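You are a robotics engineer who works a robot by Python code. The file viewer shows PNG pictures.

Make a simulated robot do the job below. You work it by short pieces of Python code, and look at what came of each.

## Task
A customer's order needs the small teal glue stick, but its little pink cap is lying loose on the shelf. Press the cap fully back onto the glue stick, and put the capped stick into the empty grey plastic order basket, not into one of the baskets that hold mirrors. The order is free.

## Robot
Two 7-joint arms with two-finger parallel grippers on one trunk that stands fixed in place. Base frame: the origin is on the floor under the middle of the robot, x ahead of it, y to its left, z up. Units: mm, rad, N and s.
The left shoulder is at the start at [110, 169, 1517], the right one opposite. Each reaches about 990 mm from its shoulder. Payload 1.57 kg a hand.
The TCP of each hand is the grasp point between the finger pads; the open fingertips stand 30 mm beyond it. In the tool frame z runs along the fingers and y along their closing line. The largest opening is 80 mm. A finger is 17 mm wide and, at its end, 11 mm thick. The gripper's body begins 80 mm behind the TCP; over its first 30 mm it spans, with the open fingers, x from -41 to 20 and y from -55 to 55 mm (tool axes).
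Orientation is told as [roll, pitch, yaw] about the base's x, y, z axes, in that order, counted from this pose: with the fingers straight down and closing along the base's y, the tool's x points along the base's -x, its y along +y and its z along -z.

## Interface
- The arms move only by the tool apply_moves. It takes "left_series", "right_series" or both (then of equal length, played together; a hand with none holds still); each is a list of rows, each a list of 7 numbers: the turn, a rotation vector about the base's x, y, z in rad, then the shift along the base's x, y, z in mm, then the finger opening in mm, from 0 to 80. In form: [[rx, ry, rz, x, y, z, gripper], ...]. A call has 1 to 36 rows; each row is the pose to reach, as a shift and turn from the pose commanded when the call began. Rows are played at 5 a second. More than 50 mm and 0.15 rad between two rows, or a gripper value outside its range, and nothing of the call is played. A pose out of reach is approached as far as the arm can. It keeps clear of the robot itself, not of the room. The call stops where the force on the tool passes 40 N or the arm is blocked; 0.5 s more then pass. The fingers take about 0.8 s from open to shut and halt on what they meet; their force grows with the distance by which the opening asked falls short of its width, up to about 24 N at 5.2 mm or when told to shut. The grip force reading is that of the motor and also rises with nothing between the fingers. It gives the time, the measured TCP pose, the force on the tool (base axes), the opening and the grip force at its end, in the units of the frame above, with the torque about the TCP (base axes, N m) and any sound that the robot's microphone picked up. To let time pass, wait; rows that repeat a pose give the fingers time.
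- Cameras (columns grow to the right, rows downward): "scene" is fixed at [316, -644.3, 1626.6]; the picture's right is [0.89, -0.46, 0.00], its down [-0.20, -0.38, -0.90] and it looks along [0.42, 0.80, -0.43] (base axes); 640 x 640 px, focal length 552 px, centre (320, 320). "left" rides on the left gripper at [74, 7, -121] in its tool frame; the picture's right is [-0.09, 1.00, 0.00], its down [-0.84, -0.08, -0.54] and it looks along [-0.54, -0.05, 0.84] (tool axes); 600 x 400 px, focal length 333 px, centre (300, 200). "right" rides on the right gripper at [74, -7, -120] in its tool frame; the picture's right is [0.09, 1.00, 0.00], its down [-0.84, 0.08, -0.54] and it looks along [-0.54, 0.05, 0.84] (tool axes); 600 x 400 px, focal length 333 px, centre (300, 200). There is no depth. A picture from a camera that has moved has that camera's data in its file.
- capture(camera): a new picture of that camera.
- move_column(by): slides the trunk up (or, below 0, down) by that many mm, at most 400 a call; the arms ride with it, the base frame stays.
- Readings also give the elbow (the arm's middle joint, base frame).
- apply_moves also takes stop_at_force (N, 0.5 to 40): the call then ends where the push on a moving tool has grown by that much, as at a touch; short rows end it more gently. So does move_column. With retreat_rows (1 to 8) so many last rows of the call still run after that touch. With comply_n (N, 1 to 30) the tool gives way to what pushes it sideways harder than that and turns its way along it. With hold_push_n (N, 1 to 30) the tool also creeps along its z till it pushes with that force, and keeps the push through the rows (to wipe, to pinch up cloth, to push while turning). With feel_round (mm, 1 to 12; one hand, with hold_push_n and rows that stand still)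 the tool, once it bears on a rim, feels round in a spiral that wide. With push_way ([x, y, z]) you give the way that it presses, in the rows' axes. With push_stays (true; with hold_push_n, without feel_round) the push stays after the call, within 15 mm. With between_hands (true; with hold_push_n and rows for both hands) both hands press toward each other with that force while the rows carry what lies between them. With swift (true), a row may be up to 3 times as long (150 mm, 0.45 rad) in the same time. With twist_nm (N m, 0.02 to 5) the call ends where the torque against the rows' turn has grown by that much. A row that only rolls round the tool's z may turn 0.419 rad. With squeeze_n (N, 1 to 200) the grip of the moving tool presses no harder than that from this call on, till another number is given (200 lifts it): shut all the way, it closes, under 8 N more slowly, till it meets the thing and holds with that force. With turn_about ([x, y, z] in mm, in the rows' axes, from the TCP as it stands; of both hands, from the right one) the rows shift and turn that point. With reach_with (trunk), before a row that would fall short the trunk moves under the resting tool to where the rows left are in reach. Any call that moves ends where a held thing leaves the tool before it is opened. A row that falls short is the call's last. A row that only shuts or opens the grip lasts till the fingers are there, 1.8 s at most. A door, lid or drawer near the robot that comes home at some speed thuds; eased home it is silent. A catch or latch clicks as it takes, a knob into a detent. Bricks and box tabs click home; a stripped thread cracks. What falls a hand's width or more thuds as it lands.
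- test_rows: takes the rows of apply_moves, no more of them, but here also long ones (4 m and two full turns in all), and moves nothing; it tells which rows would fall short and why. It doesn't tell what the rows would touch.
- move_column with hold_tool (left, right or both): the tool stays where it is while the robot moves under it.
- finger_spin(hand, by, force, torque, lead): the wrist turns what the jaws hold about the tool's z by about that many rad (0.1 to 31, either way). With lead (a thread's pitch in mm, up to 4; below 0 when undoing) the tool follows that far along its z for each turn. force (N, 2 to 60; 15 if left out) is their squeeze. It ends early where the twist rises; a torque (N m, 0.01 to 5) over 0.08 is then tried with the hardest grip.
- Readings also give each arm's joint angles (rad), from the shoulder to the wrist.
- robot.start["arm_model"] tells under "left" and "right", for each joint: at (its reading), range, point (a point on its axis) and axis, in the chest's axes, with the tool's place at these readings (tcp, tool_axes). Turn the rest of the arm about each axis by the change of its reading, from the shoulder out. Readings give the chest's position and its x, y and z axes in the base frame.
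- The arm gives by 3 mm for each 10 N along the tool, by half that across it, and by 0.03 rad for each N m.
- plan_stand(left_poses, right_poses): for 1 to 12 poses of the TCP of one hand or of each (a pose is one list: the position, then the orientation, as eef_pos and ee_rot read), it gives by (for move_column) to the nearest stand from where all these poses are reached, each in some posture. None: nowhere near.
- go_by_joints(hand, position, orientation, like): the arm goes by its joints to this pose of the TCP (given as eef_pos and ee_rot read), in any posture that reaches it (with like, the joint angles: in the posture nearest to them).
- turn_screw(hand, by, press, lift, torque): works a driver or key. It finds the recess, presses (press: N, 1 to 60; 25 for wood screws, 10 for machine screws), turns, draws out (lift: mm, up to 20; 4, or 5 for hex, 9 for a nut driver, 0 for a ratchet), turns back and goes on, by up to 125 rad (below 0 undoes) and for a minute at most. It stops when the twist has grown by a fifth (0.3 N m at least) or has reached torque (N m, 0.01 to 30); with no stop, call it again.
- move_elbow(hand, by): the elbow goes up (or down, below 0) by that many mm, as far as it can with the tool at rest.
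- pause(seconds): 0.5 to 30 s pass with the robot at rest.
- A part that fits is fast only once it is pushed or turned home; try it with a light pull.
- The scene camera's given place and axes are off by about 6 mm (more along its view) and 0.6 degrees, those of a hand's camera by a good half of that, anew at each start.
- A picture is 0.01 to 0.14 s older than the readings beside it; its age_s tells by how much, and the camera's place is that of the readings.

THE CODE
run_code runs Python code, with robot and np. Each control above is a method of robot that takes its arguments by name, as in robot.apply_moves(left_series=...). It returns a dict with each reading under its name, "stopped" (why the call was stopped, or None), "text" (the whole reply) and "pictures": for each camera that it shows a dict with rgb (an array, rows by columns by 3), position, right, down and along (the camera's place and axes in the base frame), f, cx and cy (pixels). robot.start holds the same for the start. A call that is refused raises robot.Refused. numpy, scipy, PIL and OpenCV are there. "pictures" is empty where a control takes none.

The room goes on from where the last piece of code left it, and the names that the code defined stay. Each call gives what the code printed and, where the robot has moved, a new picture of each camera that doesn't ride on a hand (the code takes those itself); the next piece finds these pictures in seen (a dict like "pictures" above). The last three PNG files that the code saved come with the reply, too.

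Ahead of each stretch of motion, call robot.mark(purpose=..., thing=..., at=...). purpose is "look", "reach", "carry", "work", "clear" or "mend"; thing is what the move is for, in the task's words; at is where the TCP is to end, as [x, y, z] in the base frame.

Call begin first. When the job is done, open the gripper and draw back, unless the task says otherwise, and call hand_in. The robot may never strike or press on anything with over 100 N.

Request:
begin()

```text
The code runs in /workdir/runs/start0.
time_s: 0.0
left_eef_pos: [490.8, 560.8, 1262.9]
left_ee_rot: [-0.002, 0.001, 0.0]
left_contact_force: [-0.1, 0.7, -0.6]
left_ft_torque: [-0.01, 0.0, 0.01]
left_finger_gap: 80.2
left_grasp_force: 0.1
left_joint angles: [1.623, 0.651, -0.504, 0.08, 0.372, -0.689, -0.464]
left_elbow: [314.3, 472.6, 1481.9]
right_eef_pos: [526.0, -167.9, 1006.2]
right_ee_rot: [-0.001, 0.002, 0.001]
right_contact_force: [-0.4, -0.7, 0.1]
right_ft_torque: [0.0, -0.03, 0.04]
right_finger_gap: 80.1
right_grasp_force: 0.1
right_joint angles: [0.33, 0.14, -0.606, 0.45, -1.319, -0.688, -0.578]
right_elbow: [359.8, -63.9, 1226.2]
trunk travel left (down, up): [-831.0, 59.0]
chest position: [3.7, 1.9, 1432.6]
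chest axes: [[1.0, 0.0, -0.0024], [0.0, 1.0, -0.0013], [0.0024, 0.0013, 1.0]]
at 0 s; pictures: scene
```

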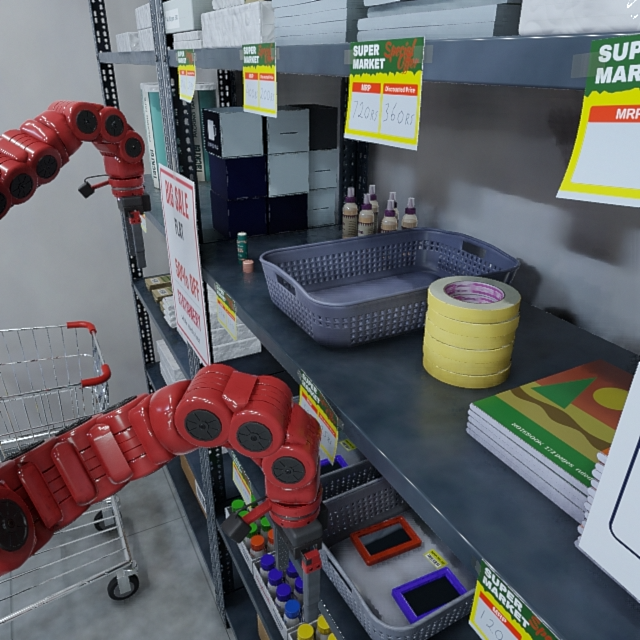

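```python
from PIL import Image
import json
print(robot.start.keys())
print(robot.start['text'])
print(robot.start['arm_model'])
P={}
for c in ['scene','left','right']:
    r=robot.capture(camera=c)
    p=r['pictures'][c]; P[c]=p
    print(c,{k:v for k,v in p.items() if k!='rgb'})
Image.fromarray(P['left']['rgb']).save('l.png')
Image.fromarray(P['right']['rgb']).save('r.png')
Image.fromarray(P['scene']['rgb']).crop((180,190,340,350)).resize((960,960),Image.BICUBIC).save('s.png')
```

```text
dict_keys(['stopped', 'text', 'time_s', 'left_eef_pos', 'left_ee_rot', 'left_contact_force', 'left_ft_torque', 'left_finger_gap', 'left_grasp_force', 'left_joint angles', 'left_elbow', 'right_eef_pos', 'right_ee_rot', 'right_contact_force', 'right_ft_torque', 'right_finger_gap', 'right_grasp_force', 'right_joint angles', 'right_elbow', 'trunk travel left (down, up)', 'chest position', 'chest axes', 'pictures', 'arm_model'])
time_s: 0.0
left_eef_pos: [490.8, 560.8, 1262.9]
left_ee_rot: [-0.002, 0.001, 0.0]
left_contact_force: [-0.1, 0.7, -0.6]
left_ft_torque: [-0.01, 0.0, 0.01]
left_finger_gap: 80.2
left_grasp_force: 0.1
left_joint angles: [1.623, 0.651, -0.504, 0.08, 0.372, -0.689, -0.464]
left_elbow: [314.3, 472.6, 1481.9]
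right_eef_pos: [526.0, -167.9, 1006.2]
right_ee_rot: [-0.001, 0.002, 0.001]
right_contact_force: [-0.4, -0.7, 0.1]
right_ft_torque: [0.0, -0.03, 0.04]
right_finger_gap: 80.1
right_grasp_force: 0.1
right_joint angles: [0.33, 0.14, -0.606, 0.45, -1.319, -0.688, -0.578]
right_elbow: [359.8, -63.9, 1226.2]
trunk travel left (down, up): [-831.0, 59.0]
chest position: [3.7, 1.9, 1432.6]
chest axes: [[1.0, 0.0, -0.0024], [0.0, 1.0, -0.0013], [0.0024, 0.0013, 1.0]]
{'left': {'at': [1.62281, 0.65171, -0.50475, 0.07941, 0.37088, -0.68958, -0.46356], 'range': [[-2.46091, 2.46091], [-0.41888, 0.64577], [-0.62832, 0.62832], [-0.29671, 0.64577], [-2.86234, 2.86234], [-0.68068, 0.68068], [-3.00197, 3.00197]], 'point': [[106.4, 167.4, 86.0], [102.0, 257.9, -59.8], [124.5, 359.3, -19.2], [311.6, 471.2, 52.2], [356.7, 493.8, 79.9], [483.1, 556.9, 51.3], [483.3, 557.0, -8.7]], 'axis': [[-0.0024, -0.0013, 1.0], [2.9959, 0.1559, 0.0074], [0.0345, -0.7515, 1.8531], [2.2924, -3.0225, -1.2685], [-0.7837, -0.3922, -0.4817], [1.3418, -2.6832, 0.0017], [-0.0042, -0.0015, 1.0]], 'slides': [False, False, False, False, False, False, False], 'tcp': [484.0, 557.3, -163.7], 'tool_axes': [[-1.0, -0.0001, -0.0042], [-0.0001, 1.0, 0.0015], [0.0042, 0.0015, -1.0]]}, 'right': {'at': [0.33057, 0.14032, -0.60598, 0.45064, -1.32017, -0.68696, -0.57735], 'range': [[-2.46091, 2.46091], [-0.41888, 0.64577], [-0.62832, 0.62832], [-0.29671, 0.64577], [-2.86234, 2.86234], [-0.68068, 0.68068], [-3.00197, 3.00197]], 'point': [[106.4, -171.4, 85.6], [129.5, -178.9, -111.7], [180.9, -161.7, -207.3], [359.4, -66.8, -205.6], [401.9, -94.6, -178.4], [520.3, -171.5, -208.3], [520.5, -171.4, -268.3]], 'axis': [[0.0024, 0.0013, -1.0], [-0.9737, -2.8376, -0.0061], [-1.7248, 0.5936, -0.8202], [0.9992, -1.8205, -3.4187], [0.738,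 -0.4819, 0.4723], [-1.6359, -2.5147, -0.0093], [0.0034, 0.0015, -1.0]], 'slides': [False, False, False, False, False, False, False], 'tcp': [521.0, -171.2, -423.3], 'tool_axes': [[-1.0, -0.0005, -0.0034], [-0.0005, 1.0, 0.0015], [0.0034, 0.0015, -1.0]]}}
scene {'position': array([ 316. , -644.3, 1626.6]), 'right': array([ 0.8867, -0.4624,  0.    ]), 'down': array([-0.197 , -0.3778, -0.9047]), 'along': array([ 0.4183,  0.8022, -0.4261]), 'f': 552.5, 'cx': 320.0, 'cy': 320.0, 'age_s': 0.045}
left {'position': array([ 417. ,  568.8, 1385.1]), 'right': array([ 9.140e-02,  9.959e-01, -5.000e-04]), 'down': array([ 0.8369, -0.0765,  0.542 ]), 'along': array([ 0.5398, -0.0499, -0.8403]), 'f': 333.2, 'cx': 300.0, 'cy': 200.0, 'age_s': 0.055}
right {'position': array([ 453. , -175.1, 1126.2]), 'right': array([-9.310e-02,  9.957e-01, -9.000e-04]), 'down': array([0.8374, 0.0789, 0.5408]), 'along': array([ 0.5385,  0.0495, -0.8412]), 'f': 333.2, 'cx': 300.0, 'cy': 200.0, 'age_s': 0.036}
at 0 s; pictures: l.png, r.png, s.png
```

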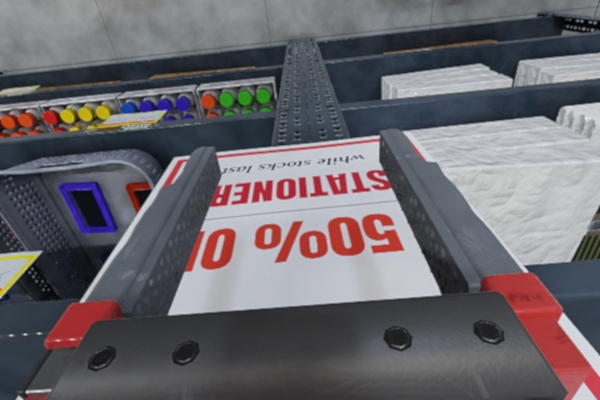

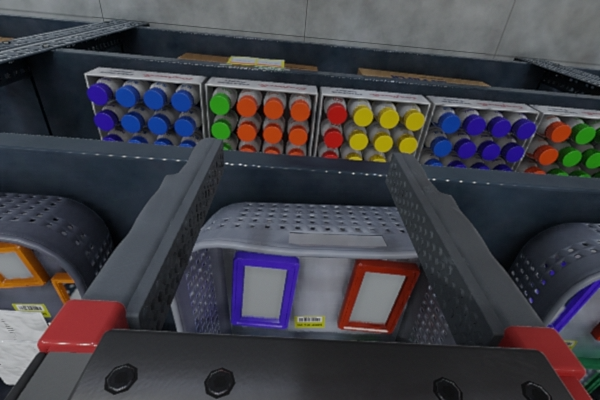

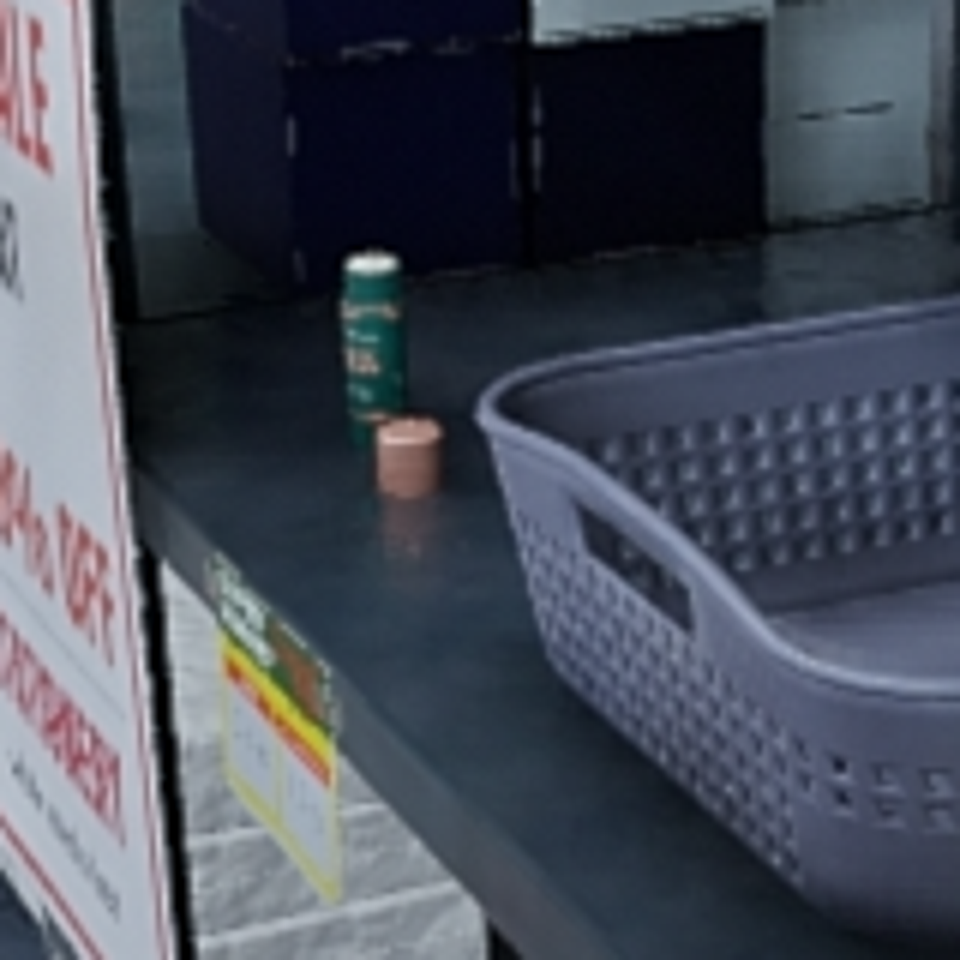

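```python
def crop(p,box,s,name,gamma=1.0):
    im=p['rgb'] if isinstance(p,dict) else p
    if gamma!=1.0: im=(255*(im/255.)**gamma).astype(np.uint8)
    I=Image.fromarray(im).crop(box); I=I.resize((int(I.width*s),int(I.height*s)),Image.BICUBIC); I.save(name)
def ray(p,u,v):
    d=p['along']+p['right']*(u-p['cx'])/p['f']+p['down']*(v-p['cy'])/p['f']
    return np.array(p['position'],float),d/np.linalg.norm(d)
def hit(p,u,v,ax,val):
    o,d=ray(p,u,v); return o+d*(val-o[ax])/d[ax]
def proj(p,X):
    d=np.array(X,float)-p['position']; z=d@p['along']
    return np.array([p['cx']+p['f']*(d@p['right'])/z,p['cy']+p['f']*(d@p['down'])/z])
def tri(obs):
    A=np.zeros((3,3));b=np.zeros(3)
    for p,u,v in obs:
        o,d=ray(p,u,v);M=np.eye(3)-np.outer(d,d);A+=M;b+=M@o
    X=np.linalg.solve(A,b)
    return X,[np.round(proj(p,X)-[u,v],1) for p,u,v in obs]
np.set_printoptions(precision=3,suppress=True)
crop(P['scene'],(0,0,640,640),2,'s.png',0.75)
crop(P['left'],(0,0,600,400),2,'l.png',0.75)
crop(P['right'],(0,0,600,400),2,'r.png',0.75)
```

```text
at 0 s; pictures: s.png, l.png, r.png
```

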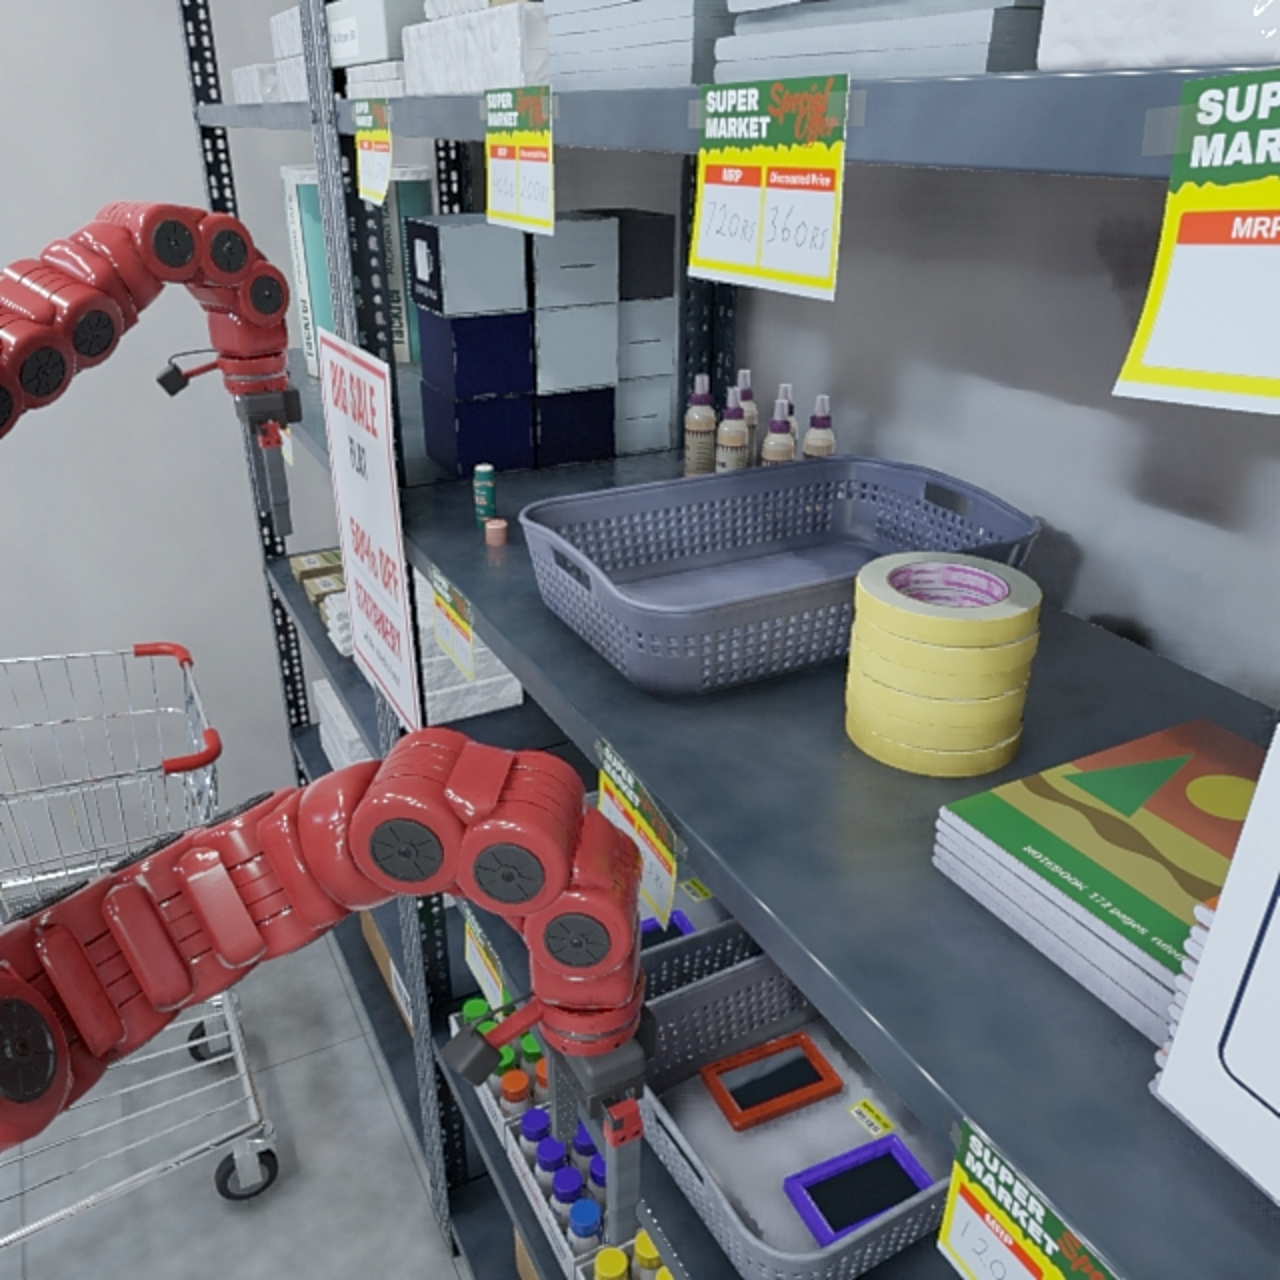

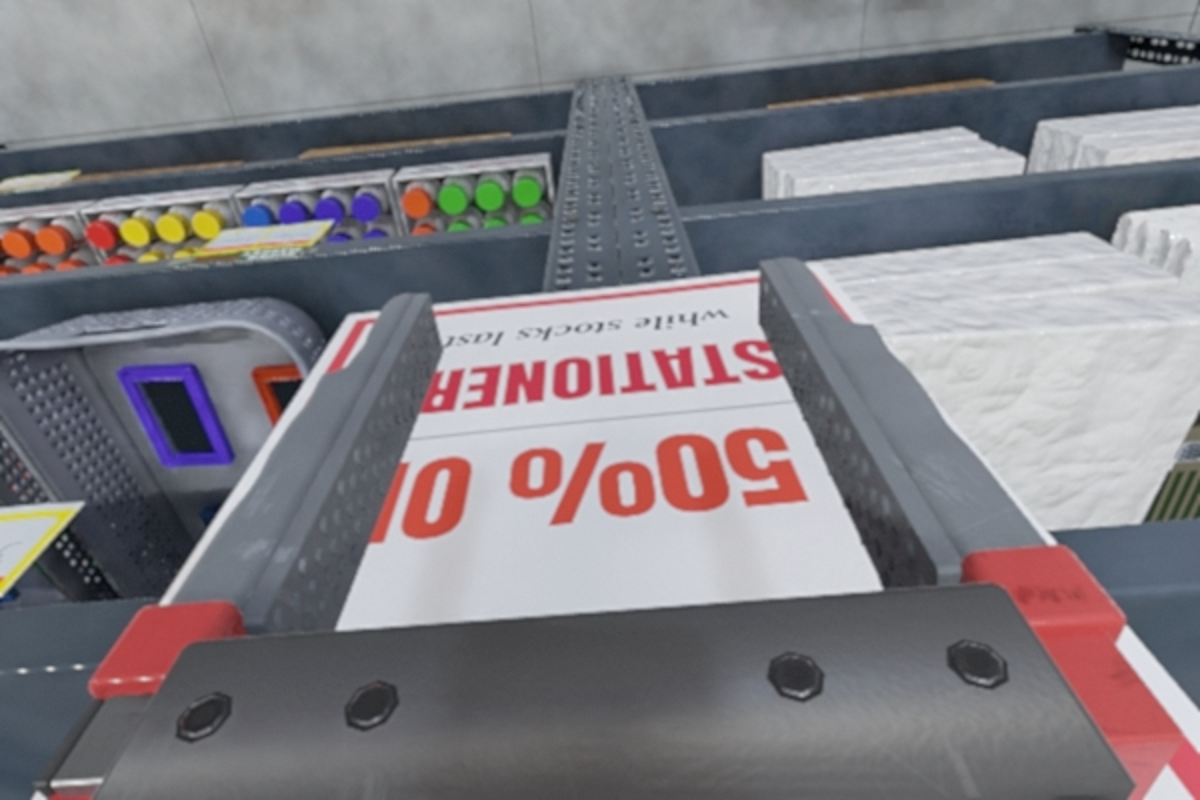

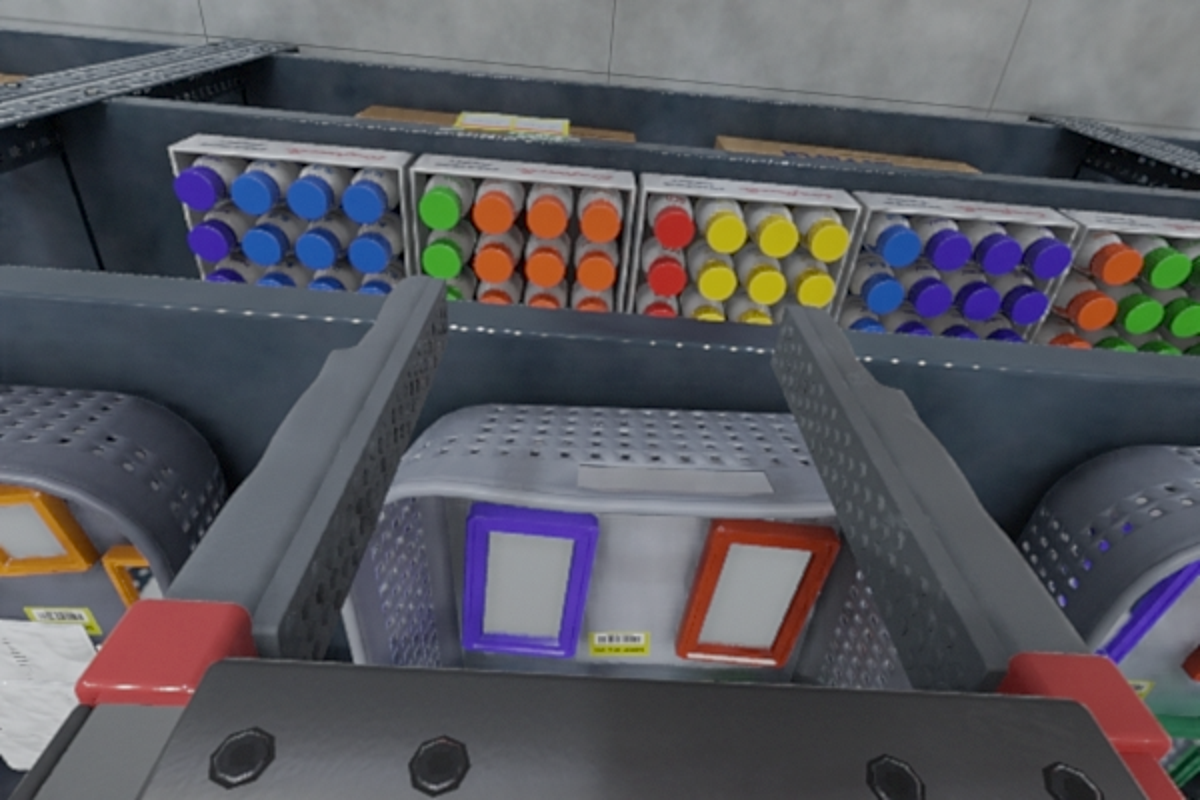

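```python
S,L,R=P['scene'],P['left'],P['right']
print('sign near',tri([(S,210.5,366.5),(L,175,156.5)]))
print('sign far',tri([(S,176.5,329),(L,410,131)]))
print('tag',tri([(S,218,321.5),(L,42,251)]))
print('mirror red',tri([(S,350,534),(R,420,264)]))
print('mirror blue',tri([(S,392,591),(R,299,258)]))
print('post floor',hit(S,226,626,2,0),hit(L,290,40,2,0),hit(R,515,58,2,0))
for xf in (570,580,590,600,610):
    print(xf,'edge',hit(S,203,268.5,0,xf),hit(S,340,418,0,xf),hit(S,472,550,0,xf),'upper low edge',hit(S,430,81,0,xf),hit(S,290,70,0,xf),'top',hit(S,430,40,0,xf))
```

```text
sign near (array([ 584.234,  399.997, 1015.78 ]), [array([-2.4,  1.5]), array([0.7, 5. ])])
sign far (array([585.228, 693.359, 982.693]), [array([-0.2,  0.1]), array([0.1, 0.6])])
tag (array([ 593.483,  321.74 , 1160.097]), [array([ 0.3, -0.3]), array([-0.1, -0.9])])
mirror red (array([706.197, -13.492, 847.553]), [array([-0.,  1.]), array([1. , 1.2])])
mirror blue (array([ 701.83 , -152.638,  856.433]), [array([-0.3,  0.9]), array([0.5, 1.1])])
post floor [593.776 533.991   0.   ] [587.136 514.614   0.   ] [580.667 516.381   0.   ]
570 edge [ 570.     310.235 1277.814] [ 570.    -205.056 1267.983] [ 570.    -417.669 1275.207] upper low edge [ 570.    -318.024 1613.623] [ 570.     -92.24  1617.346] top [ 570.    -314.639 1638.443]
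580 edge [ 580.     347.815 1264.082] [ 580.    -187.763 1253.864] [ 580.    -408.746 1261.372] upper low edge [ 580.    -305.178 1613.112] [ 580.     -70.506 1616.982] top [ 580.    -301.66  1638.909]
590 edge [ 590.     385.395 1250.351] [ 590.    -170.47  1239.745] [ 590.    -399.824 1247.538] upper low edge [ 590.    -292.333 1612.601] [ 590.     -48.771 1616.617] top [ 590.    -288.682 1639.376]
600 edge [ 600.     422.975 1236.619] [ 600.    -153.177 1225.626] [ 600.    -390.901 1233.704] upper low edge [ 600.    -279.487 1612.09 ] [ 600.     -27.036 1616.253] top [ 600.    -275.703 1639.842]
610 edge [ 610.     460.555 1222.887] [ 610.    -135.884 1211.508] [ 610.    -381.979 1219.869] upper low edge [ 610.    -266.642 1611.579] [ 610.      -5.302 1615.889] top [ 610.    -262.724 1640.308]
at 0 s; pictures: none, as the robot has not moved
```

```python
for zs in (1230,1240,1250):
    print(zs)
    st=hit(S,243,262,2,zs); cp=hit(S,248.2,271.3,2,zs)
    print(' stick',st,'top',hit(S,242.2,234,1,st[1]),'cap',cp,'top',hit(S,248.3,262,1,cp[1]))
    print(' diam',np.linalg.norm(hit(S,237.3,245,1,st[1])-hit(S,247.8,245,1,st[1])), (st-S['position'])@S['along']/552.5)
    print(' box corner',hit(S,229,240,2,zs),hit(S,307,229,2,zs))
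    print(' basket bottom',hit(S,272,302,2,zs),hit(S,322,344,2,zs),hit(S,345,348,2,zs))
    for h in (70,85):
        print(' rim',h,[hit(S,u,v,2,zs+h).round() for u,v in [(260,258),(268,252),(312,300),(335,306),(425,228),(519,262)]])
    print(' tape',hit(S,467,372,2,zs))
for n,pts in dict(t1=[(178,50),(196,50),(179,98),(192,103)],t2=[(243,45),(276,43),(243,111),(277,117)],t3=[(352,43),(425,37),(344,138),(417,150)],t4=[(592,41),(557,197)],tlow=[(215,284),(236,304),(237,340)],sign=[(160,164),(194,181),(210.5,366.5),(176.5,329)],post=[(165,30),(203,230)]).items():
    print(n,[hit(S,u,v,0,590).round() for u,v in pts])
crop(S,(225,222,275,282),16,'s.png',0.75)
```

```text
1230
 stick [ 693.768  441.205 1230.   ] top [ 695.882  441.205 1292.226] cap [ 682.918  381.213 1230.   ] top [ 684.318  381.213 1250.076]
 diam 23.796865071697933 2.167970896620805
 box corner [ 720.23   609.681 1230.   ] [ 931.293  608.526 1230.   ]
 basket bottom [ 663.661  210.326 1230.   ] [ 667.906   23.901 1230.   ] [ 692.843   -3.847 1230.   ]
 rim 70 [array([ 662.,  256., 1300.]), array([ 689.,  282., 1300.]), array([ 659.,   39., 1300.]), array([ 678.,    3., 1300.]), array([1051.,  277., 1300.]), array([1064.,   22., 1300.])]
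 rim 85 [array([ 646.,  215., 1315.]), array([ 671.,  239., 1315.]), array([ 643.,    7., 1315.]), array([ 662.,  -27., 1315.]), array([1017.,  235., 1315.]), array([1030.,   -9., 1315.])]
 tape [ 809.126 -145.017 1230.   ]
1240
 stick [ 684.243  413.835 1240.   ] top [ 686.304  413.835 1300.657] cap [ 673.666  355.355 1240.   ] top [ 675.031  355.355 1259.57 ]
 diam 23.196843259501915 2.113306980921844
 box corner [ 710.038  578.063 1240.   ] [ 915.778  576.937 1240.   ]
 basket bottom [ 654.895  188.777 1240.   ] [ 659.033    7.052 1240.   ] [ 683.341  -19.996 1240.   ]
 rim 70 [array([ 652.,  229., 1310.]), array([ 677.,  253., 1310.]), array([ 648.,   18., 1310.]), array([ 667.,  -17., 1310.]), array([1028.,  249., 1310.]), array([1041.,    1., 1310.])]
 rim 85 [array([ 636.,  187., 1325.]), array([ 660.,  211., 1325.]), array([ 632.,  -14., 1325.]), array([ 651.,  -46., 1325.]), array([ 994.,  207., 1325.]), array([1007.,  -29., 1325.])]
 tape [ 796.692 -157.606 1240.   ]
1250
 stick [ 674.718  386.464 1250.   ] top [ 676.726  386.464 1309.088] cap [ 664.415  329.497 1250.   ] top [ 665.744  329.497 1269.064]
 diam 22.596821447305814 2.058643065222882
 box corner [ 699.845  546.444 1250.   ] [ 900.264  545.348 1250.   ]
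 basket bottom [ 646.129  167.228 1250.   ] [ 650.16    -9.796 1250.   ] [ 673.839  -36.145 1250.   ]
 rim 70 [array([ 641.,  201., 1320.]), array([ 666.,  225., 1320.]), array([ 638.,   -3., 1320.]), array([ 656.,  -37., 1320.]), array([1006.,  221., 1320.]), array([1018.,  -19., 1320.])]
 rim 85 [array([ 625.,  160., 1335.]), array([ 649.,  182., 1335.]), array([ 622.,  -35., 1335.]), array([ 640.,  -66., 1335.]), array([ 972.,  178., 1335.]), array([ 984.,  -50., 1335.])]
 tape [ 784.258 -170.195 1250.   ]
t1 [array([ 590.,  412., 1642.]), array([ 590.,  303., 1641.]), array([ 590.,  439., 1563.]), array([ 590.,  354., 1560.])]
t2 [array([ 590.,   91., 1643.]), array([ 590.,  -13., 1643.]), array([ 590.,  105., 1564.]), array([ 590.,   -9., 1566.])]
t3 [array([ 590., -179., 1640.]), array([ 590., -283., 1641.]), array([ 590., -168., 1559.]), array([ 590., -283., 1563.])]
t4 [array([ 590., -425., 1635.]), array([ 590., -421., 1554.])]
tlow [array([ 590.,  310., 1244.]), array([ 590.,  193., 1248.]), array([ 590.,  201., 1174.])]
sign [array([ 590.,  672., 1411.]), array([ 590.,  390., 1422.]), array([ 590.,  401., 1018.]), array([590., 714., 973.])]
post [array([ 590.,  490., 1676.]), array([ 590.,  359., 1336.])]
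at 0 s; pictures: s.png
```

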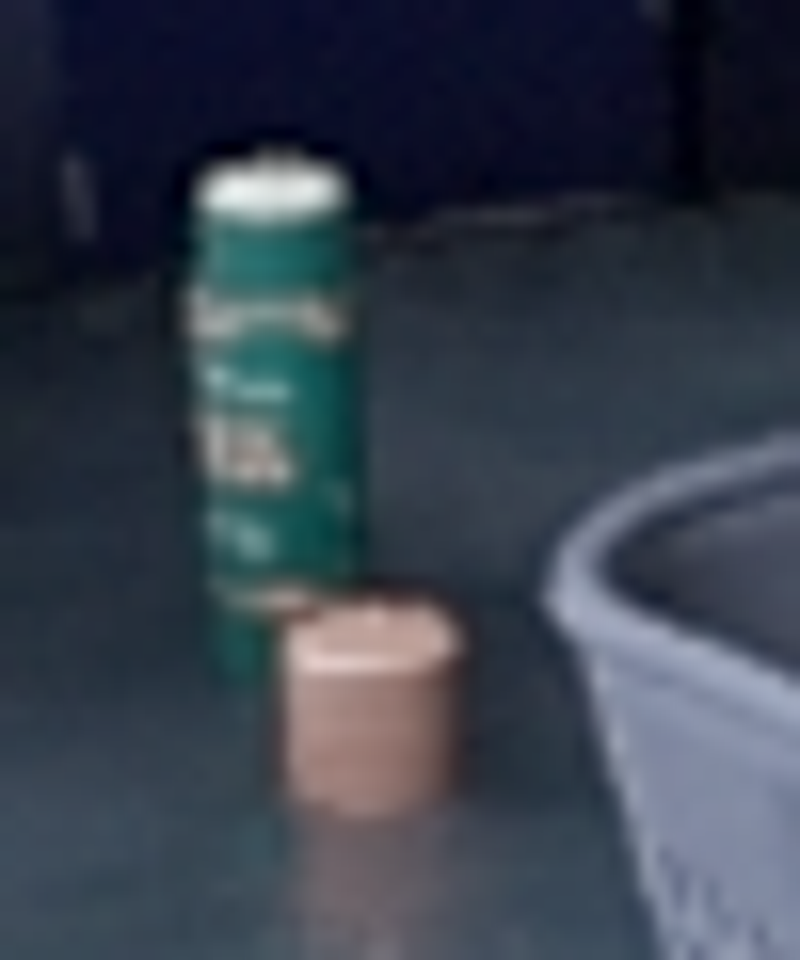

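```python
from scipy.spatial.transform import Rotation as Rot, Slerp
from scipy.interpolate import CubicSpline, PchipInterpolator
R0=np.diag([-1.,1,-1])
def ori(tilt,yaw,roll=0): return Rot.from_euler('xyz',[np.radians(roll),-np.radians(tilt),np.radians(yaw)])
def toolR(r): return r.as_matrix()@R0
cmd={'p':np.array(robot.start['right_eef_pos'],float),'r':Rot.from_euler('xyz',robot.start['right_ee_rot']),'g':80.}
def row(p,r,g): return list((r*cmd['r'].inv()).as_rotvec())+list(np.array(p)-cmd['p'])+[float(g)]
for tilt,yaw in [(45,50),(40,55),(45,60)]:
    o=ori(tilt,yaw)
    rows=[row([490,-60,1180],ori(tilt/2,yaw/2),80),row([520,130,1350],o,50),row([620,285,1310],o,50),row([660,333,1272],o,50),row([670,390,1345],o,50),row([670,390,1320],o,50)]
    print(tilt,yaw,robot.test_rows(right_series=rows)['text'])
    e=list(o.as_euler('xyz'))
    print(robot.plan_stand(right_poses=[[660,333,1272]+e,[670,390,1345]+e])['text'])
# left arm outline as a size reference
for u,v in [(75,102),(86,122),(114,125),(132,148),(144,150),(86,189),(78,189),(86,198),(86,180),(150,203),(118,203),(111,185),(143,185),(141,266)]:
    print((u,v),(hit(S,u,v,1,545)-np.array([490.8,560.8,1262.9])).round())
print(proj(S,[490.8,560.8,1262.9]),proj(S,[490.8,560.8-45,1232.9]),proj(S,L['position']),proj(S,R['position']),proj(S,[526,-168-45,976]))
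crop(S,(200,440,360,640),6,'s.png',0.7)
crop(S,(60,90,180,280),6,'s2.png',0.7)
```

```text
45 50 right hand would fall short: row 1, 2, 3, 5 (row 1: joint 3, 6 at its end (1 is at the shoulder); short by 158.0 mm and 0.436 rad; the last pose is in reach with the trunk moved by 50.0 mm; with reach_with the robot looks for a place from which the rows are in reach)
by: None
40 55 right hand would fall short: row 1, 2, 3, 4, 5, 6 (row 1: joint 3, 6 at its end (1 is at the shoulder); short by 168.0 mm and 0.471 rad; no clear posture reaches the last pose from here; it does with the tool turned by [0.227, 0.017, 0.122] rad about the base axes; with reach_with the robot looks for a place from which the rows are in reach)
by: None
45 60 right hand would fall short: row 1, 2, 3, 5, 6 (row 1: joint 3, 6 at its end (1 is at the shoulder); short by 168.0 mm and 0.506 rad; no clear posture reaches the last pose from here; it does with the tool turned by [-0.087, -0.157, -0.192] rad about the base axes; with reach_with the robot looks for a place from which the rows are in reach)
by: None
(75, 102) [-69. -16. 293.]
(86, 122) [-56. -16. 257.]
(114, 125) [ -6. -16. 249.]
(132, 148) [ 22. -16. 204.]
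(144, 150) [ 44. -16. 199.]
(86, 189) [-77. -16. 132.]
(78, 189) [-92. -16. 134.]
(86, 198) [-80. -16. 115.]
(86, 180) [-74. -16. 150.]
(150, 203) [ 43. -16.  91.]
(118, 203) [-21. -16.  98.]
(111, 185) [-29. -16. 136.]
(143, 185) [ 33. -16. 130.]
(141, 266) [  6. -16. -42.]
[133.998 245.698] [140.11  265.038] [ 87.113 191.684] [238.455 532.196] [309.723 618.594]
at 0 s; pictures: scene, s.png, s2.png
```

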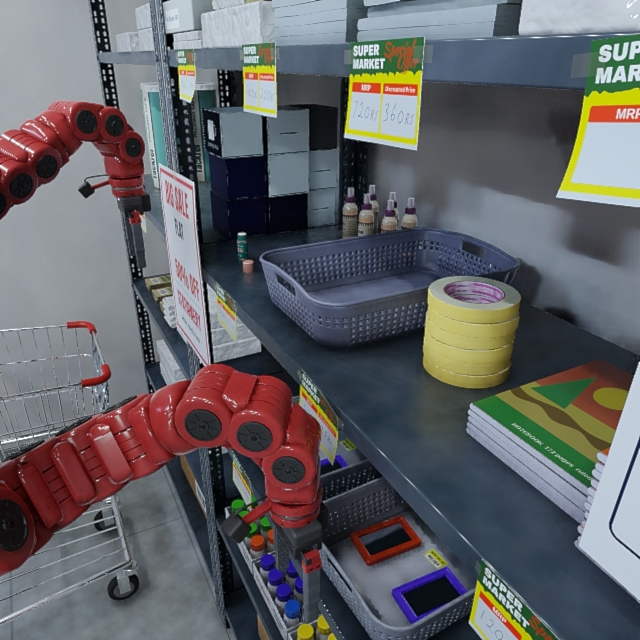

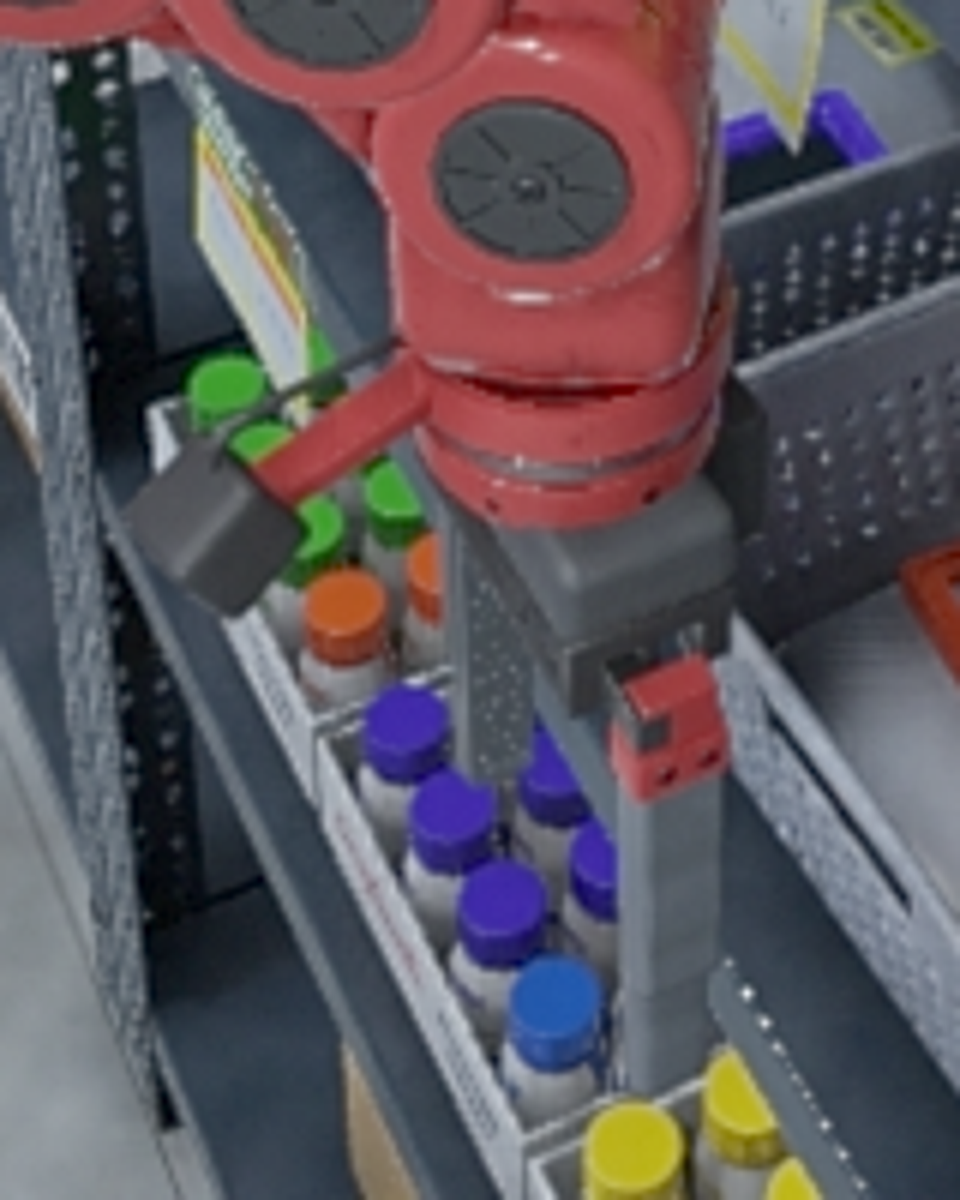

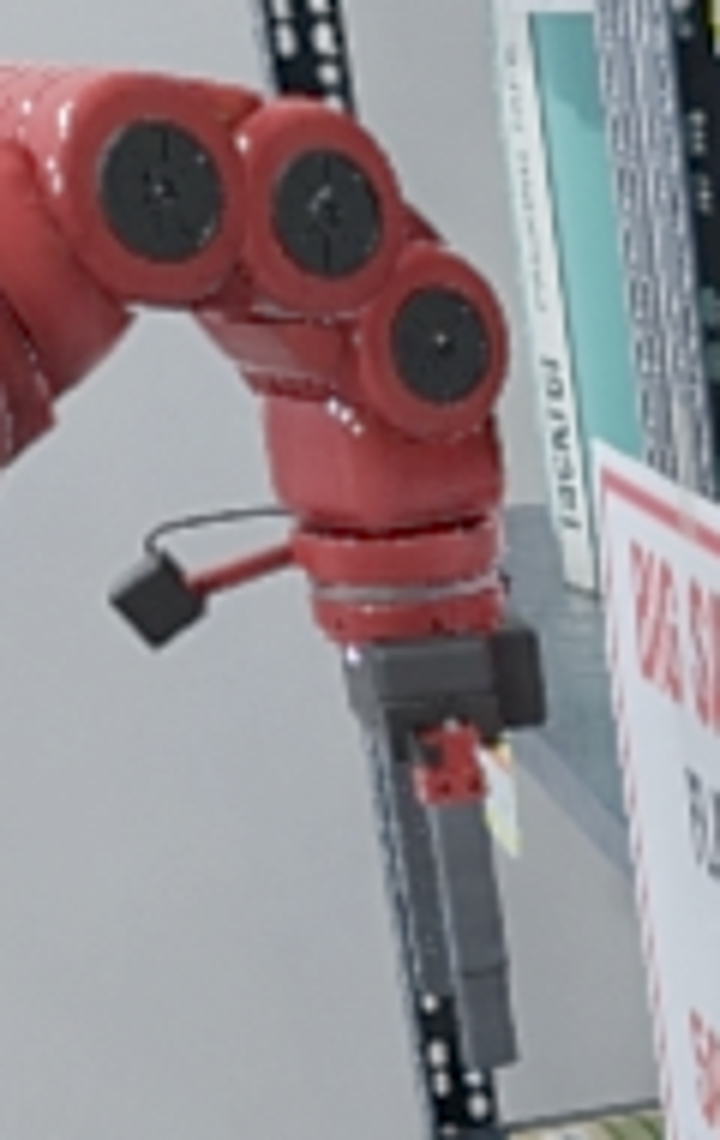

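```python
from scipy.optimize import least_squares, minimize
AM=robot.start['arm_model']
CH=np.array(robot.start['chest position']); CA=np.array(robot.start['chest axes']).T
def rv2m(v):
    t=np.linalg.norm(v)
    if t<1e-12: return np.eye(3)
    k=v/t;K=np.array([[0,-k[2],k[1]],[k[2],0,-k[0]],[-k[1],k[0],0]]);return np.eye(3)+np.sin(t)*K+(1-np.cos(t))*K@K
def fk(h,q,dz=0,pts=False):
    m=AM[h];Rm=np.eye(3);t=np.zeros(3);J=[]
    for i in range(7):
        p=np.array(m['point'][i]);J.append(Rm@p+t)
        r=rv2m(np.array(m['axis'][i])*(q[i]-m['at'][i]))
        t=t+Rm@(p-r@p);Rm=Rm@r
    f=lambda x:CA@x+CH+[0,0,dz]
    X=f(Rm@np.array(m['tcp'])+t);T=CA@Rm@np.array(m['tool_axes']).T
    return (X,T,np.array([f(j) for j in J])) if pts else (X,T)
print(fk('right',robot.start['right_joint angles']))
def ikm(h,p,o,dz=0,q0=None,n=3):
    rg=np.array(AM[h]['range']);sc=np.linalg.norm(AM[h]['axis'],axis=1);T=toolR(o);best=(-9,None)
    def eq(x):
        X,M=fk(h,x[:7],dz);return np.r_[(X-p)/300,Rot.from_matrix(M@T.T).as_rotvec()]
    rs=np.random.RandomState(0)
    for k in range(n):
        q=np.array(q0 if q0 is not None else AM[h]['at']) if k==0 else rs.uniform(rg[:,0],rg[:,1])*.7
        r=minimize(lambda x:-x[7],np.r_[q,0],jac=lambda x:np.r_[np.zeros(7),-1],method='SLSQP',constraints=[{'type':'eq','fun':eq},{'type':'ineq','fun':lambda x:np.r_[(x[:7]-rg[:,0])*sc-x[7],(rg[:,1]-x[:7])*sc-x[7]]}],options={'maxiter':60})
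        if np.abs(eq(r.x)).max()<1e-3 and r.x[7]>best[0]+1e-3: best=(r.x[7],r.x[:7])
    return best
import time;t0=time.time()
for h in ('right','left'):
  for tilt in (45,55,65,75):
    for yaw in (30,45,60):
        o=ori(tilt,yaw);z=toolR(o)[:,2]
        m,q=ikm(h,np.array([680,400,1330])-21*z,o,n=2)
        print(h,tilt,yaw,round(m,2),q)
print(time.time()-t0)
```

```text
(array([ 522.993, -168.648, 1007.803]), array([[-1.   , -0.004, -0.003],
       [-0.004,  1.   ,  0.002],
       [ 0.003,  0.002, -1.   ]]))
right 45 30 -9 None
right 45 45 -9 None
right 45 60 -9 None
right 55 30 -9 None
right 55 45 -9 None
right 55 60 -9 None
right 65 30 -9 None
right 65 45 -9 None
right 65 60 -9 None
right 75 30 -9 None
right 75 45 -9 None
right 75 60 -9 None
left 45 30 -0.12 [ 0.92   0.43  -0.687  0.429 -1.133 -0.72  -0.276]
left 45 45 -0.06 [ 0.825  0.441 -0.658  0.388 -1.274 -0.701  0.01 ]
left 45 60 -0.07 [ 0.848  0.464 -0.665  0.306 -1.276 -0.705  0.452]
left 55 30 -0.04 [-0.077  0.388  0.647  0.485  0.907 -0.693  0.532]
left 55 45 0.12 [ 0.596  0.413 -0.568  0.467 -1.394 -0.641 -0.242]
left 55 60 -0.34 [ 1.341  0.758 -0.797  0.114 -0.24  -0.594  1.314]
left 65 30 0.04 [ 0.045  0.356  0.611  0.56   0.902 -0.669  0.732]
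left 65 45 -0.03 [-0.253  0.322  0.645  0.507  0.447 -0.692  0.705]
left 65 60 0.35 [ 0.378  0.389 -0.453  0.439 -1.528 -0.564  0.063]
left 75 30 0.11 [ 0.104  0.312  0.571  0.611  0.726 -0.642  0.823]
left 75 45 0.04 [-0.211  0.272  0.609  0.549  0.273 -0.668  0.785]
left 75 60 0.54 [ 0.246  0.357 -0.36   0.475 -1.465 -0.502  0.024]
5.7406487464904785
at 0 s; pictures: none, as the robot has not moved
```

```python
NS=[1,3,2,4,1,3,1]
def chain(h,q,Ls):
    s=1 if h=='left' else -1
    ax=[np.array(a,float) for a in ([0,0,s],[0,-1,0],SG[h][0]*np.array([1,0,0]),[0,-1,0],SG[h][1]*np.array([0,0,1]),SG[h][2]*np.array([1,0,0]),SG[h][3]*np.array([0,0,1]))]
    Rm=CA.T.copy();p=np.array(AM[h]['point'][0]);k=0;J=[];A=[];allp=[]
    for i in range(7):
        for j in range(NS[i]):
            allp.append(p)
            if j==NS[i]-1: J.append(p);A.append(Rm@ax[i]*NS[i])
            Rm=Rm@rv2m(ax[i]*q[i]);p=p+Rm@np.array([0,0,-Ls[k]]);k+=1
    allp.append(p)
    return np.array(J),np.array(A),p,Rm,np.array(allp)
import itertools
SG={}
for h in ('left','right'):
    b=[]
    for sg in itertools.product((1,-1),repeat=4):
        SG[h]=sg;J,A,p,Rm,_=chain(h,AM[h]['at'],np.ones(15)*60);b.append((np.abs(A-np.array(AM[h]['axis'])).sum(),sg))
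    SG[h]=min(b)[1];print(h,min(b))
    J,A,p,Rm,_=chain(h,AM[h]['at'],np.ones(15)*60);print(A-np.array(AM[h]['axis']));print(Rm.T@np.array(AM[h]['tool_axes']).T)
def res(Ls):
    o=[]
    for h in ('left','right'):
        J,A,p,Rm,_=chain(h,AM[h]['at'],Ls);o+= list((J-np.array(AM[h]['point'])).ravel())+list(p-AM[h]['tcp'])
    return np.r_[o,(Ls-60)*1e-3]
r=least_squares(res,np.ones(15)*60);LS=r.x;print(LS,np.abs(r.fun).max())
```

```text
left (np.float64(8.096019701978664), (1, -1, 1, 1))
[[ 0.     0.     0.   ]
 [ 0.     0.    -0.   ]
 [ 0.     0.     0.   ]
 [ 0.    -0.     0.   ]
 [ 1.567  0.785  0.963]
 [-1.388  0.395  1.938]
 [-0.167  0.641 -0.25 ]]
[[ 0.452 -0.726 -0.519]
 [-0.876 -0.252 -0.412]
 [ 0.168  0.64  -0.75 ]]
right (np.float64(8.501160982833364), (-1, -1, 1, -1))
[[ 0.     0.     0.   ]
 [-0.     0.     0.   ]
 [ 0.    -0.    -0.   ]
 [ 0.001 -0.     0.   ]
 [ 0.     0.     0.   ]
 [ 0.443  3.281  2.653]
 [-0.832 -0.514  0.775]]
[[ 0.115 -0.232 -0.966]
 [-0.547 -0.827  0.134]
 [-0.829  0.513 -0.222]]
[   200.107    -94.267    126.149    123.459     27.699   4892.501
 -13716.254  14108.063  -5043.932     57.496 -13309.872  20684.909
 -13356.26      29.02      75.256] 186.740428625426
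at 0 s; pictures: none, as the robot has not moved
```

```python
def chain(h,q,Ls):
    s=1 if h=='left' else -1
    ax=[np.array(a,float) for a in ([0,0,s],[0,-1,0],SG[h][0]*np.array([1,0,0]),[0,-1,0],SG[h][1]*np.array([0,0,1]),SG[h][2]*np.array([0,1,0]),SG[h][3]*np.array([0,0,1]))]
    Rm=CA.T.copy();p=np.array(AM[h]['point'][0]);k=0;J=[];A=[];allp=[]
    for i in range(7):
        r=rv2m(ax[i]*q[i])
        for j in range(NS[i]):
            allp.append(p)
            if j==NS[i]-1: J.append(p);A.append(Rm@ax[i]*NS[i])
            Rm=Rm@r;p=p-Rm[:,2]*Ls[k];k+=1
    allp.append(p)
    return np.array(J),np.array(A),p,Rm,np.array(allp)
TO={}
for h in ('left','right'):
    b=[]
    for sg in itertools.product((1,-1),repeat=4):
        SG[h]=sg;J,A,p,Rm,_=chain(h,AM[h]['at'],np.ones(15)*60);b.append((np.abs(A-np.array(AM[h]['axis'])).sum(),sg))
    SG[h]=min(b)[1];print(h,min(b))
    J,A,p,Rm,_=chain(h,AM[h]['at'],np.ones(15)*60);TO[h]=Rm.T@np.array(AM[h]['tool_axes']).T;print(TO[h])
r=least_squares(res,np.ones(15)*60);LS=r.x;print(LS,np.abs(r.fun).max())
```

```text
left (np.float64(0.0024831762094103763), (1, 1, -1, 1))
[[-1.  0. -0.]
 [ 0.  1.  0.]
 [ 0.  0. -1.]]
right (np.float64(0.003961764127392826), (-1, -1, -1, -1))
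[[-1.  0.  0.]
 [ 0.  1.  0.]
 [-0.  0. -1.]]
[ 85.09   57.38   57.684  57.63   57.512  50.174  78.65   36.409  65.085
  57.58   56.479  54.647  59.487  60.    155.001] 0.09500071519708354
at 0 s; pictures: none, as the robot has not moved
```

```python
def fk(h,q,dz=0,pts=False):
    J,A,p,Rm,allp=chain(h,q,LS)
    X=CA@p+CH+[0,0,dz]+np.array([3,0.7,-1.5]);T=CA@Rm@TO[h]
    return (X,T,allp@CA.T+CH+[0,0,dz]+np.array([3,0.7,-1.5])) if pts else (X,T)
def boxd(P_,lo,hi):
    d=np.maximum(np.maximum(np.array(lo)-P_,P_-np.array(hi)),0);return np.linalg.norm(d,axis=-1)
OBS={'sign':([580,392,980],[592,710,1425]),'upper':([592,-700,1610],[1100,1500,1642]),'tag1':([578,303,1555],[595,440,1642]),'tag2':([578,-15,1555],[595,105,1642]),'tag3':([578,-285,1555],[595,-165,1642]),
     'shelf':([592,-700,1210],[1100,1500,1243]),'basket':([635,-45,1243],[1040,245,1322]),'lowtags':([578,-700,1155],[595,320,1243]),'post':([590,490,0],[640,600,2000])}
def handpts(X,T,g=40):
    pts=[];rad=[]
    for y in(-55,-28,0,28,55):
        for x in (-20,20):
            for z in (-80,-112): pts.append([x,y,z]);rad.append(0)
    for y in (-20,20):
        for z in (-80,-115): pts.append([-41,y,z]);rad.append(0)
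    for z in (-125,-150,-180): pts.append([0,0,z]);rad.append(36)
    pts.append([79,-7,-129]);rad.append(22)
    for z in (-70,-40,-10): 
        for s in (-1,1): pts.append([0,s*(g/2+8),z]);rad.append(12)
    return X+np.array(pts)@T.T,np.array(rad)
def clear(h,q,dz=0,g=40):
    X,T,A=fk(h,q,dz,True);hp,hr=handpts(X,T,g)
    Pp=np.vstack([A[:-2],hp]);rr=np.r_[np.ones(9)*65,np.ones(len(A)-11)*55,hr]
    return {k:int((boxd(Pp,*b)-rr).min()) for k,b in OBS.items()}
for h in ('right','left'):
  for tilt in (45,55,65,75):
    for yaw in (35,50,65):
        o=ori(tilt,yaw);z=toolR(o)[:,2]
        m,q=ikm(h,np.array([680,400,1330])-21*z,o,n=3)
        m2,q2=ikm(h,np.array([680,400,1330])-21*z,o,dz=55,n=3)
        print(h,tilt,yaw,round(m,2),round(m2,2),q2,{k:v for k,v in clear(h,q2,55).items() if v<60} if q2 is not None else '')
```

```text
right 45 35 -9 0.18 [-0.84   0.587 -0.007  0.028 -0.189 -0.37   0.26 ] {'sign': 1, 'tag1': 12}
right 45 50 -9 0.24 [-0.761  0.566  0.004  0.063  0.09  -0.389 -0.12 ] {'sign': 9, 'upper': 51, 'tag1': 10}
right 45 65 -9 -9 None 
right 55 35 0.41 0.55 [-0.854  0.461 -0.009  0.196 -0.228 -0.411  0.226] {'sign': 0, 'tag1': 51}
right 55 50 0.44 0.57 [-0.754  0.454  0.004  0.208  0.111 -0.413 -0.108] {'sign': 11, 'tag1': 50, 'basket': 46}
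right 55 65 0.32 0.47 [-0.662  0.49   0.017  0.148  0.442 -0.4   -0.475] {'sign': 34, 'tag2': 47, 'basket': 13}
right 65 35 0.63 0.75 [-0.872  0.397 -0.004  0.255 -0.274 -0.368  0.239] {'sign': 0}
right 65 50 0.65 0.77 [-0.744  0.39   0.001  0.266  0.132 -0.369 -0.115] {'sign': 20, 'shelf': 58, 'basket': 40, 'lowtags': 56}
right 65 65 0.56 0.67 [-0.637  0.421  0.015  0.214  0.54  -0.368 -0.495] {'sign': 37, 'shelf': 56, 'basket': -1, 'lowtags': 59}
right 75 35 0.79 0.89 [-0.904  0.35   0.016  0.279 -0.324 -0.298  0.293] {'sign': 7, 'shelf': 43, 'basket': 52, 'lowtags': 35}
right 75 50 0.81 0.91 [-0.714  0.344 -0.022  0.289  0.143 -0.296 -0.145] {'sign': 22, 'shelf': 29, 'basket': 28, 'lowtags': 27}
right 75 65 0.72 0.12 [ 2.336 -0.377 -0.159 -0.227 -2.305 -0.305 -0.619] {'sign': 38, 'shelf': 27, 'basket': -3, 'lowtags': 31}
left 45 35 0.08 0.19 [ 0.578  0.321 -0.535  0.453 -1.144 -0.618 -0.202] {'sign': 1, 'tag1': 12}
left 45 50 0.09 0.21 [ 0.547  0.34  -0.524  0.4   -1.291 -0.611  0.145] {'sign': 9, 'upper': 59, 'tag1': 11}
left 45 65 0.13 0.13 [ 0.651  0.38  -0.562  0.306 -1.356 -0.637  0.578] {'sign': 24, 'upper': 47, 'tag1': 25, 'tag2': 57, 'basket': 38}
left 55 35 0.27 0.36 [ 0.393  0.274 -0.449  0.516 -1.075 -0.561 -0.283] {'sign': 0, 'tag1': 51}
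left 55 50 0.31 0.4 [ 0.338  0.294 -0.426  0.458 -1.291 -0.546  0.08 ] {'sign': 11, 'tag1': 50, 'basket': 46}
left 55 65 0.23 0.34 [ 0.406  0.329 -0.46   0.364 -1.487 -0.568  0.494] {'sign': 34, 'tag2': 58, 'basket': 13}
left 65 35 0.41 0.39 [ 0.315  0.222 -0.435  0.549 -0.999 -0.479 -0.319] {'sign': 0}
left 65 50 0.51 0.59 [ 0.203  0.247 -0.335  0.493 -1.219 -0.485  0.105] {'sign': 20, 'shelf': 58, 'basket': 40, 'lowtags': 56}
left 65 65 0.44 0.52 [ 0.245  0.288 -0.369  0.396 -1.519 -0.508  0.515] {'sign': 37, 'shelf': 56, 'basket': -1, 'lowtags': 59}
left 75 35 0.32 0.34 [ 0.296  0.169 -0.458  0.561 -0.909 -0.378 -0.354] {'sign': 7, 'shelf': 43, 'basket': 52, 'lowtags': 35}
left 75 50 0.57 0.58 [ 0.176  0.2   -0.337  0.5   -1.25  -0.394  0.179] {'sign': 22, 'shelf': 29, 'basket': 28, 'lowtags': 27}
left 75 65 0.62 -0.55 [ 1.661 -0.46  -0.903 -0.007 -0.977  0.292 -1.895] {'sign': 38, 'shelf': 27, 'basket': -3, 'lowtags': 31}
at 0 s; pictures: none, as the robot has not moved
```

```python
def path(wps,n):
    # wps: list of (x,y,z,tilt,yaw,grip), first = present
    W=np.array(wps,float);d=np.r_[0,np.cumsum(np.linalg.norm(np.diff(W[:,:3],axis=0),axis=1)+2*np.linalg.norm(np.diff(W[:,3:5],axis=0),axis=1)+1e-3)];d/=d[-1]
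    f=PchipInterpolator(d,W);t=np.arange(1,n+1)/n;s=0.35*t+0.65*(1-np.cos(np.pi*t))/2
    return f(s)
def rows_of(Wp): return [row(w[:3],ori(w[3],w[4]),w[5]) for w in Wp]
def check(Wp,step=2,dz=0):
    q=None
    for w in list(Wp[::step])+[Wp[-1]]:
        m,q2=ikm('right',w[:3],ori(w[3],w[4]),q0=q,n=1,dz=dz)
        if q2 is None: m,q2=ikm('right',w[:3],ori(w[3],w[4]),n=3,dz=dz)
        if q2 is not None:q=q2
        print(w.round(),round(m,2),q.round(2),{k:v for k,v in clear('right',q,dz,w[5]).items() if v<60})
Wp=path([[526,-168,1006,0,0,80],[515,-75,1070,20,32,78],[505,30,1200,42,50,70],[515,115,1325,55,55,60],[560,190,1365,57,55,54]],20)
check(Wp)
print(robot.test_rows(right_series=rows_of(Wp))['text'])
print(np.linalg.norm(np.diff(Wp[:,:3],axis=0),axis=1).max(),max((ori(*a[3:5])*ori(*b[3:5]).inv()).magnitude() for a,b in zip(Wp[1:],Wp[:-1])))
```

```text
[ 525. -161. 1010.    2.    3.   80.] 0.01 [ 0.29  0.14 -0.62  0.46 -1.35 -0.68 -0.64] {'shelf': 18, 'lowtags': 4}
[ 522. -138. 1022.    7.   12.   80.] 0.03 [ 0.13  0.13 -0.61  0.51 -1.36 -0.67 -0.82] {'shelf': 38, 'lowtags': 24}
[ 518. -105. 1045.   14.   24.   79.] 0.04 [-0.05  0.14 -0.61  0.57 -1.37 -0.67 -1.05] {'lowtags': 39}
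[ 514.  -66. 1078.   22.   34.   78.] 0.02 [-0.23  0.16 -0.62  0.63 -1.39 -0.67 -1.26] {'lowtags': 42}
[ 509.  -23. 1128.   31.   43.   75.] -0.13 [-0.36  0.22 -0.69  0.68 -1.54 -0.66 -1.47] {'lowtags': 34}
[ 505.   21. 1188.   40.   49.   71.] -0.24 [-0.49  0.26 -0.56  0.7  -1.44 -0.75 -1.5 ] {'shelf': 48, 'lowtags': 32}
[ 507.   62. 1252.   48.   53.   66.] -0.23 [-0.54  0.31 -0.58  0.7  -1.47 -0.76 -1.48] {'shelf': 47, 'lowtags': 33}
[ 512.  100. 1310.   54.   55.   62.] -0.14 [-0.52  0.36 -0.7   0.68 -1.51 -0.71 -1.39] {}
[ 526.  141. 1343.   56.   55.   58.] -0.09 [-0.47  0.35 -0.67  0.63 -1.27 -0.71 -1.13] {}
[ 551.  177. 1360.   57.   55.   55.] -0.05 [-0.34  0.33 -0.65  0.56 -0.97 -0.7  -0.87] {}
[ 560.  190. 1365.   57.   55.   54.] -0.03 [-0.3   0.33 -0.64  0.54 -0.87 -0.69 -0.78] {'basket': 58}
right hand would fall short: row 8, 9, 10, 11, 12, 13, 14, 15, 16, 17, 18, 19, 20 (row 8: joint 3, 4, 6 at its end (1 is at the shoulder); short by 17.0 mm and 0.07 rad; another posture of the arm reaches the last pose; with reach_with the robot looks for a place from which the rows are in reach)
38.888674113374904 0.12023531315802455
at 0 s; pictures: scene
```

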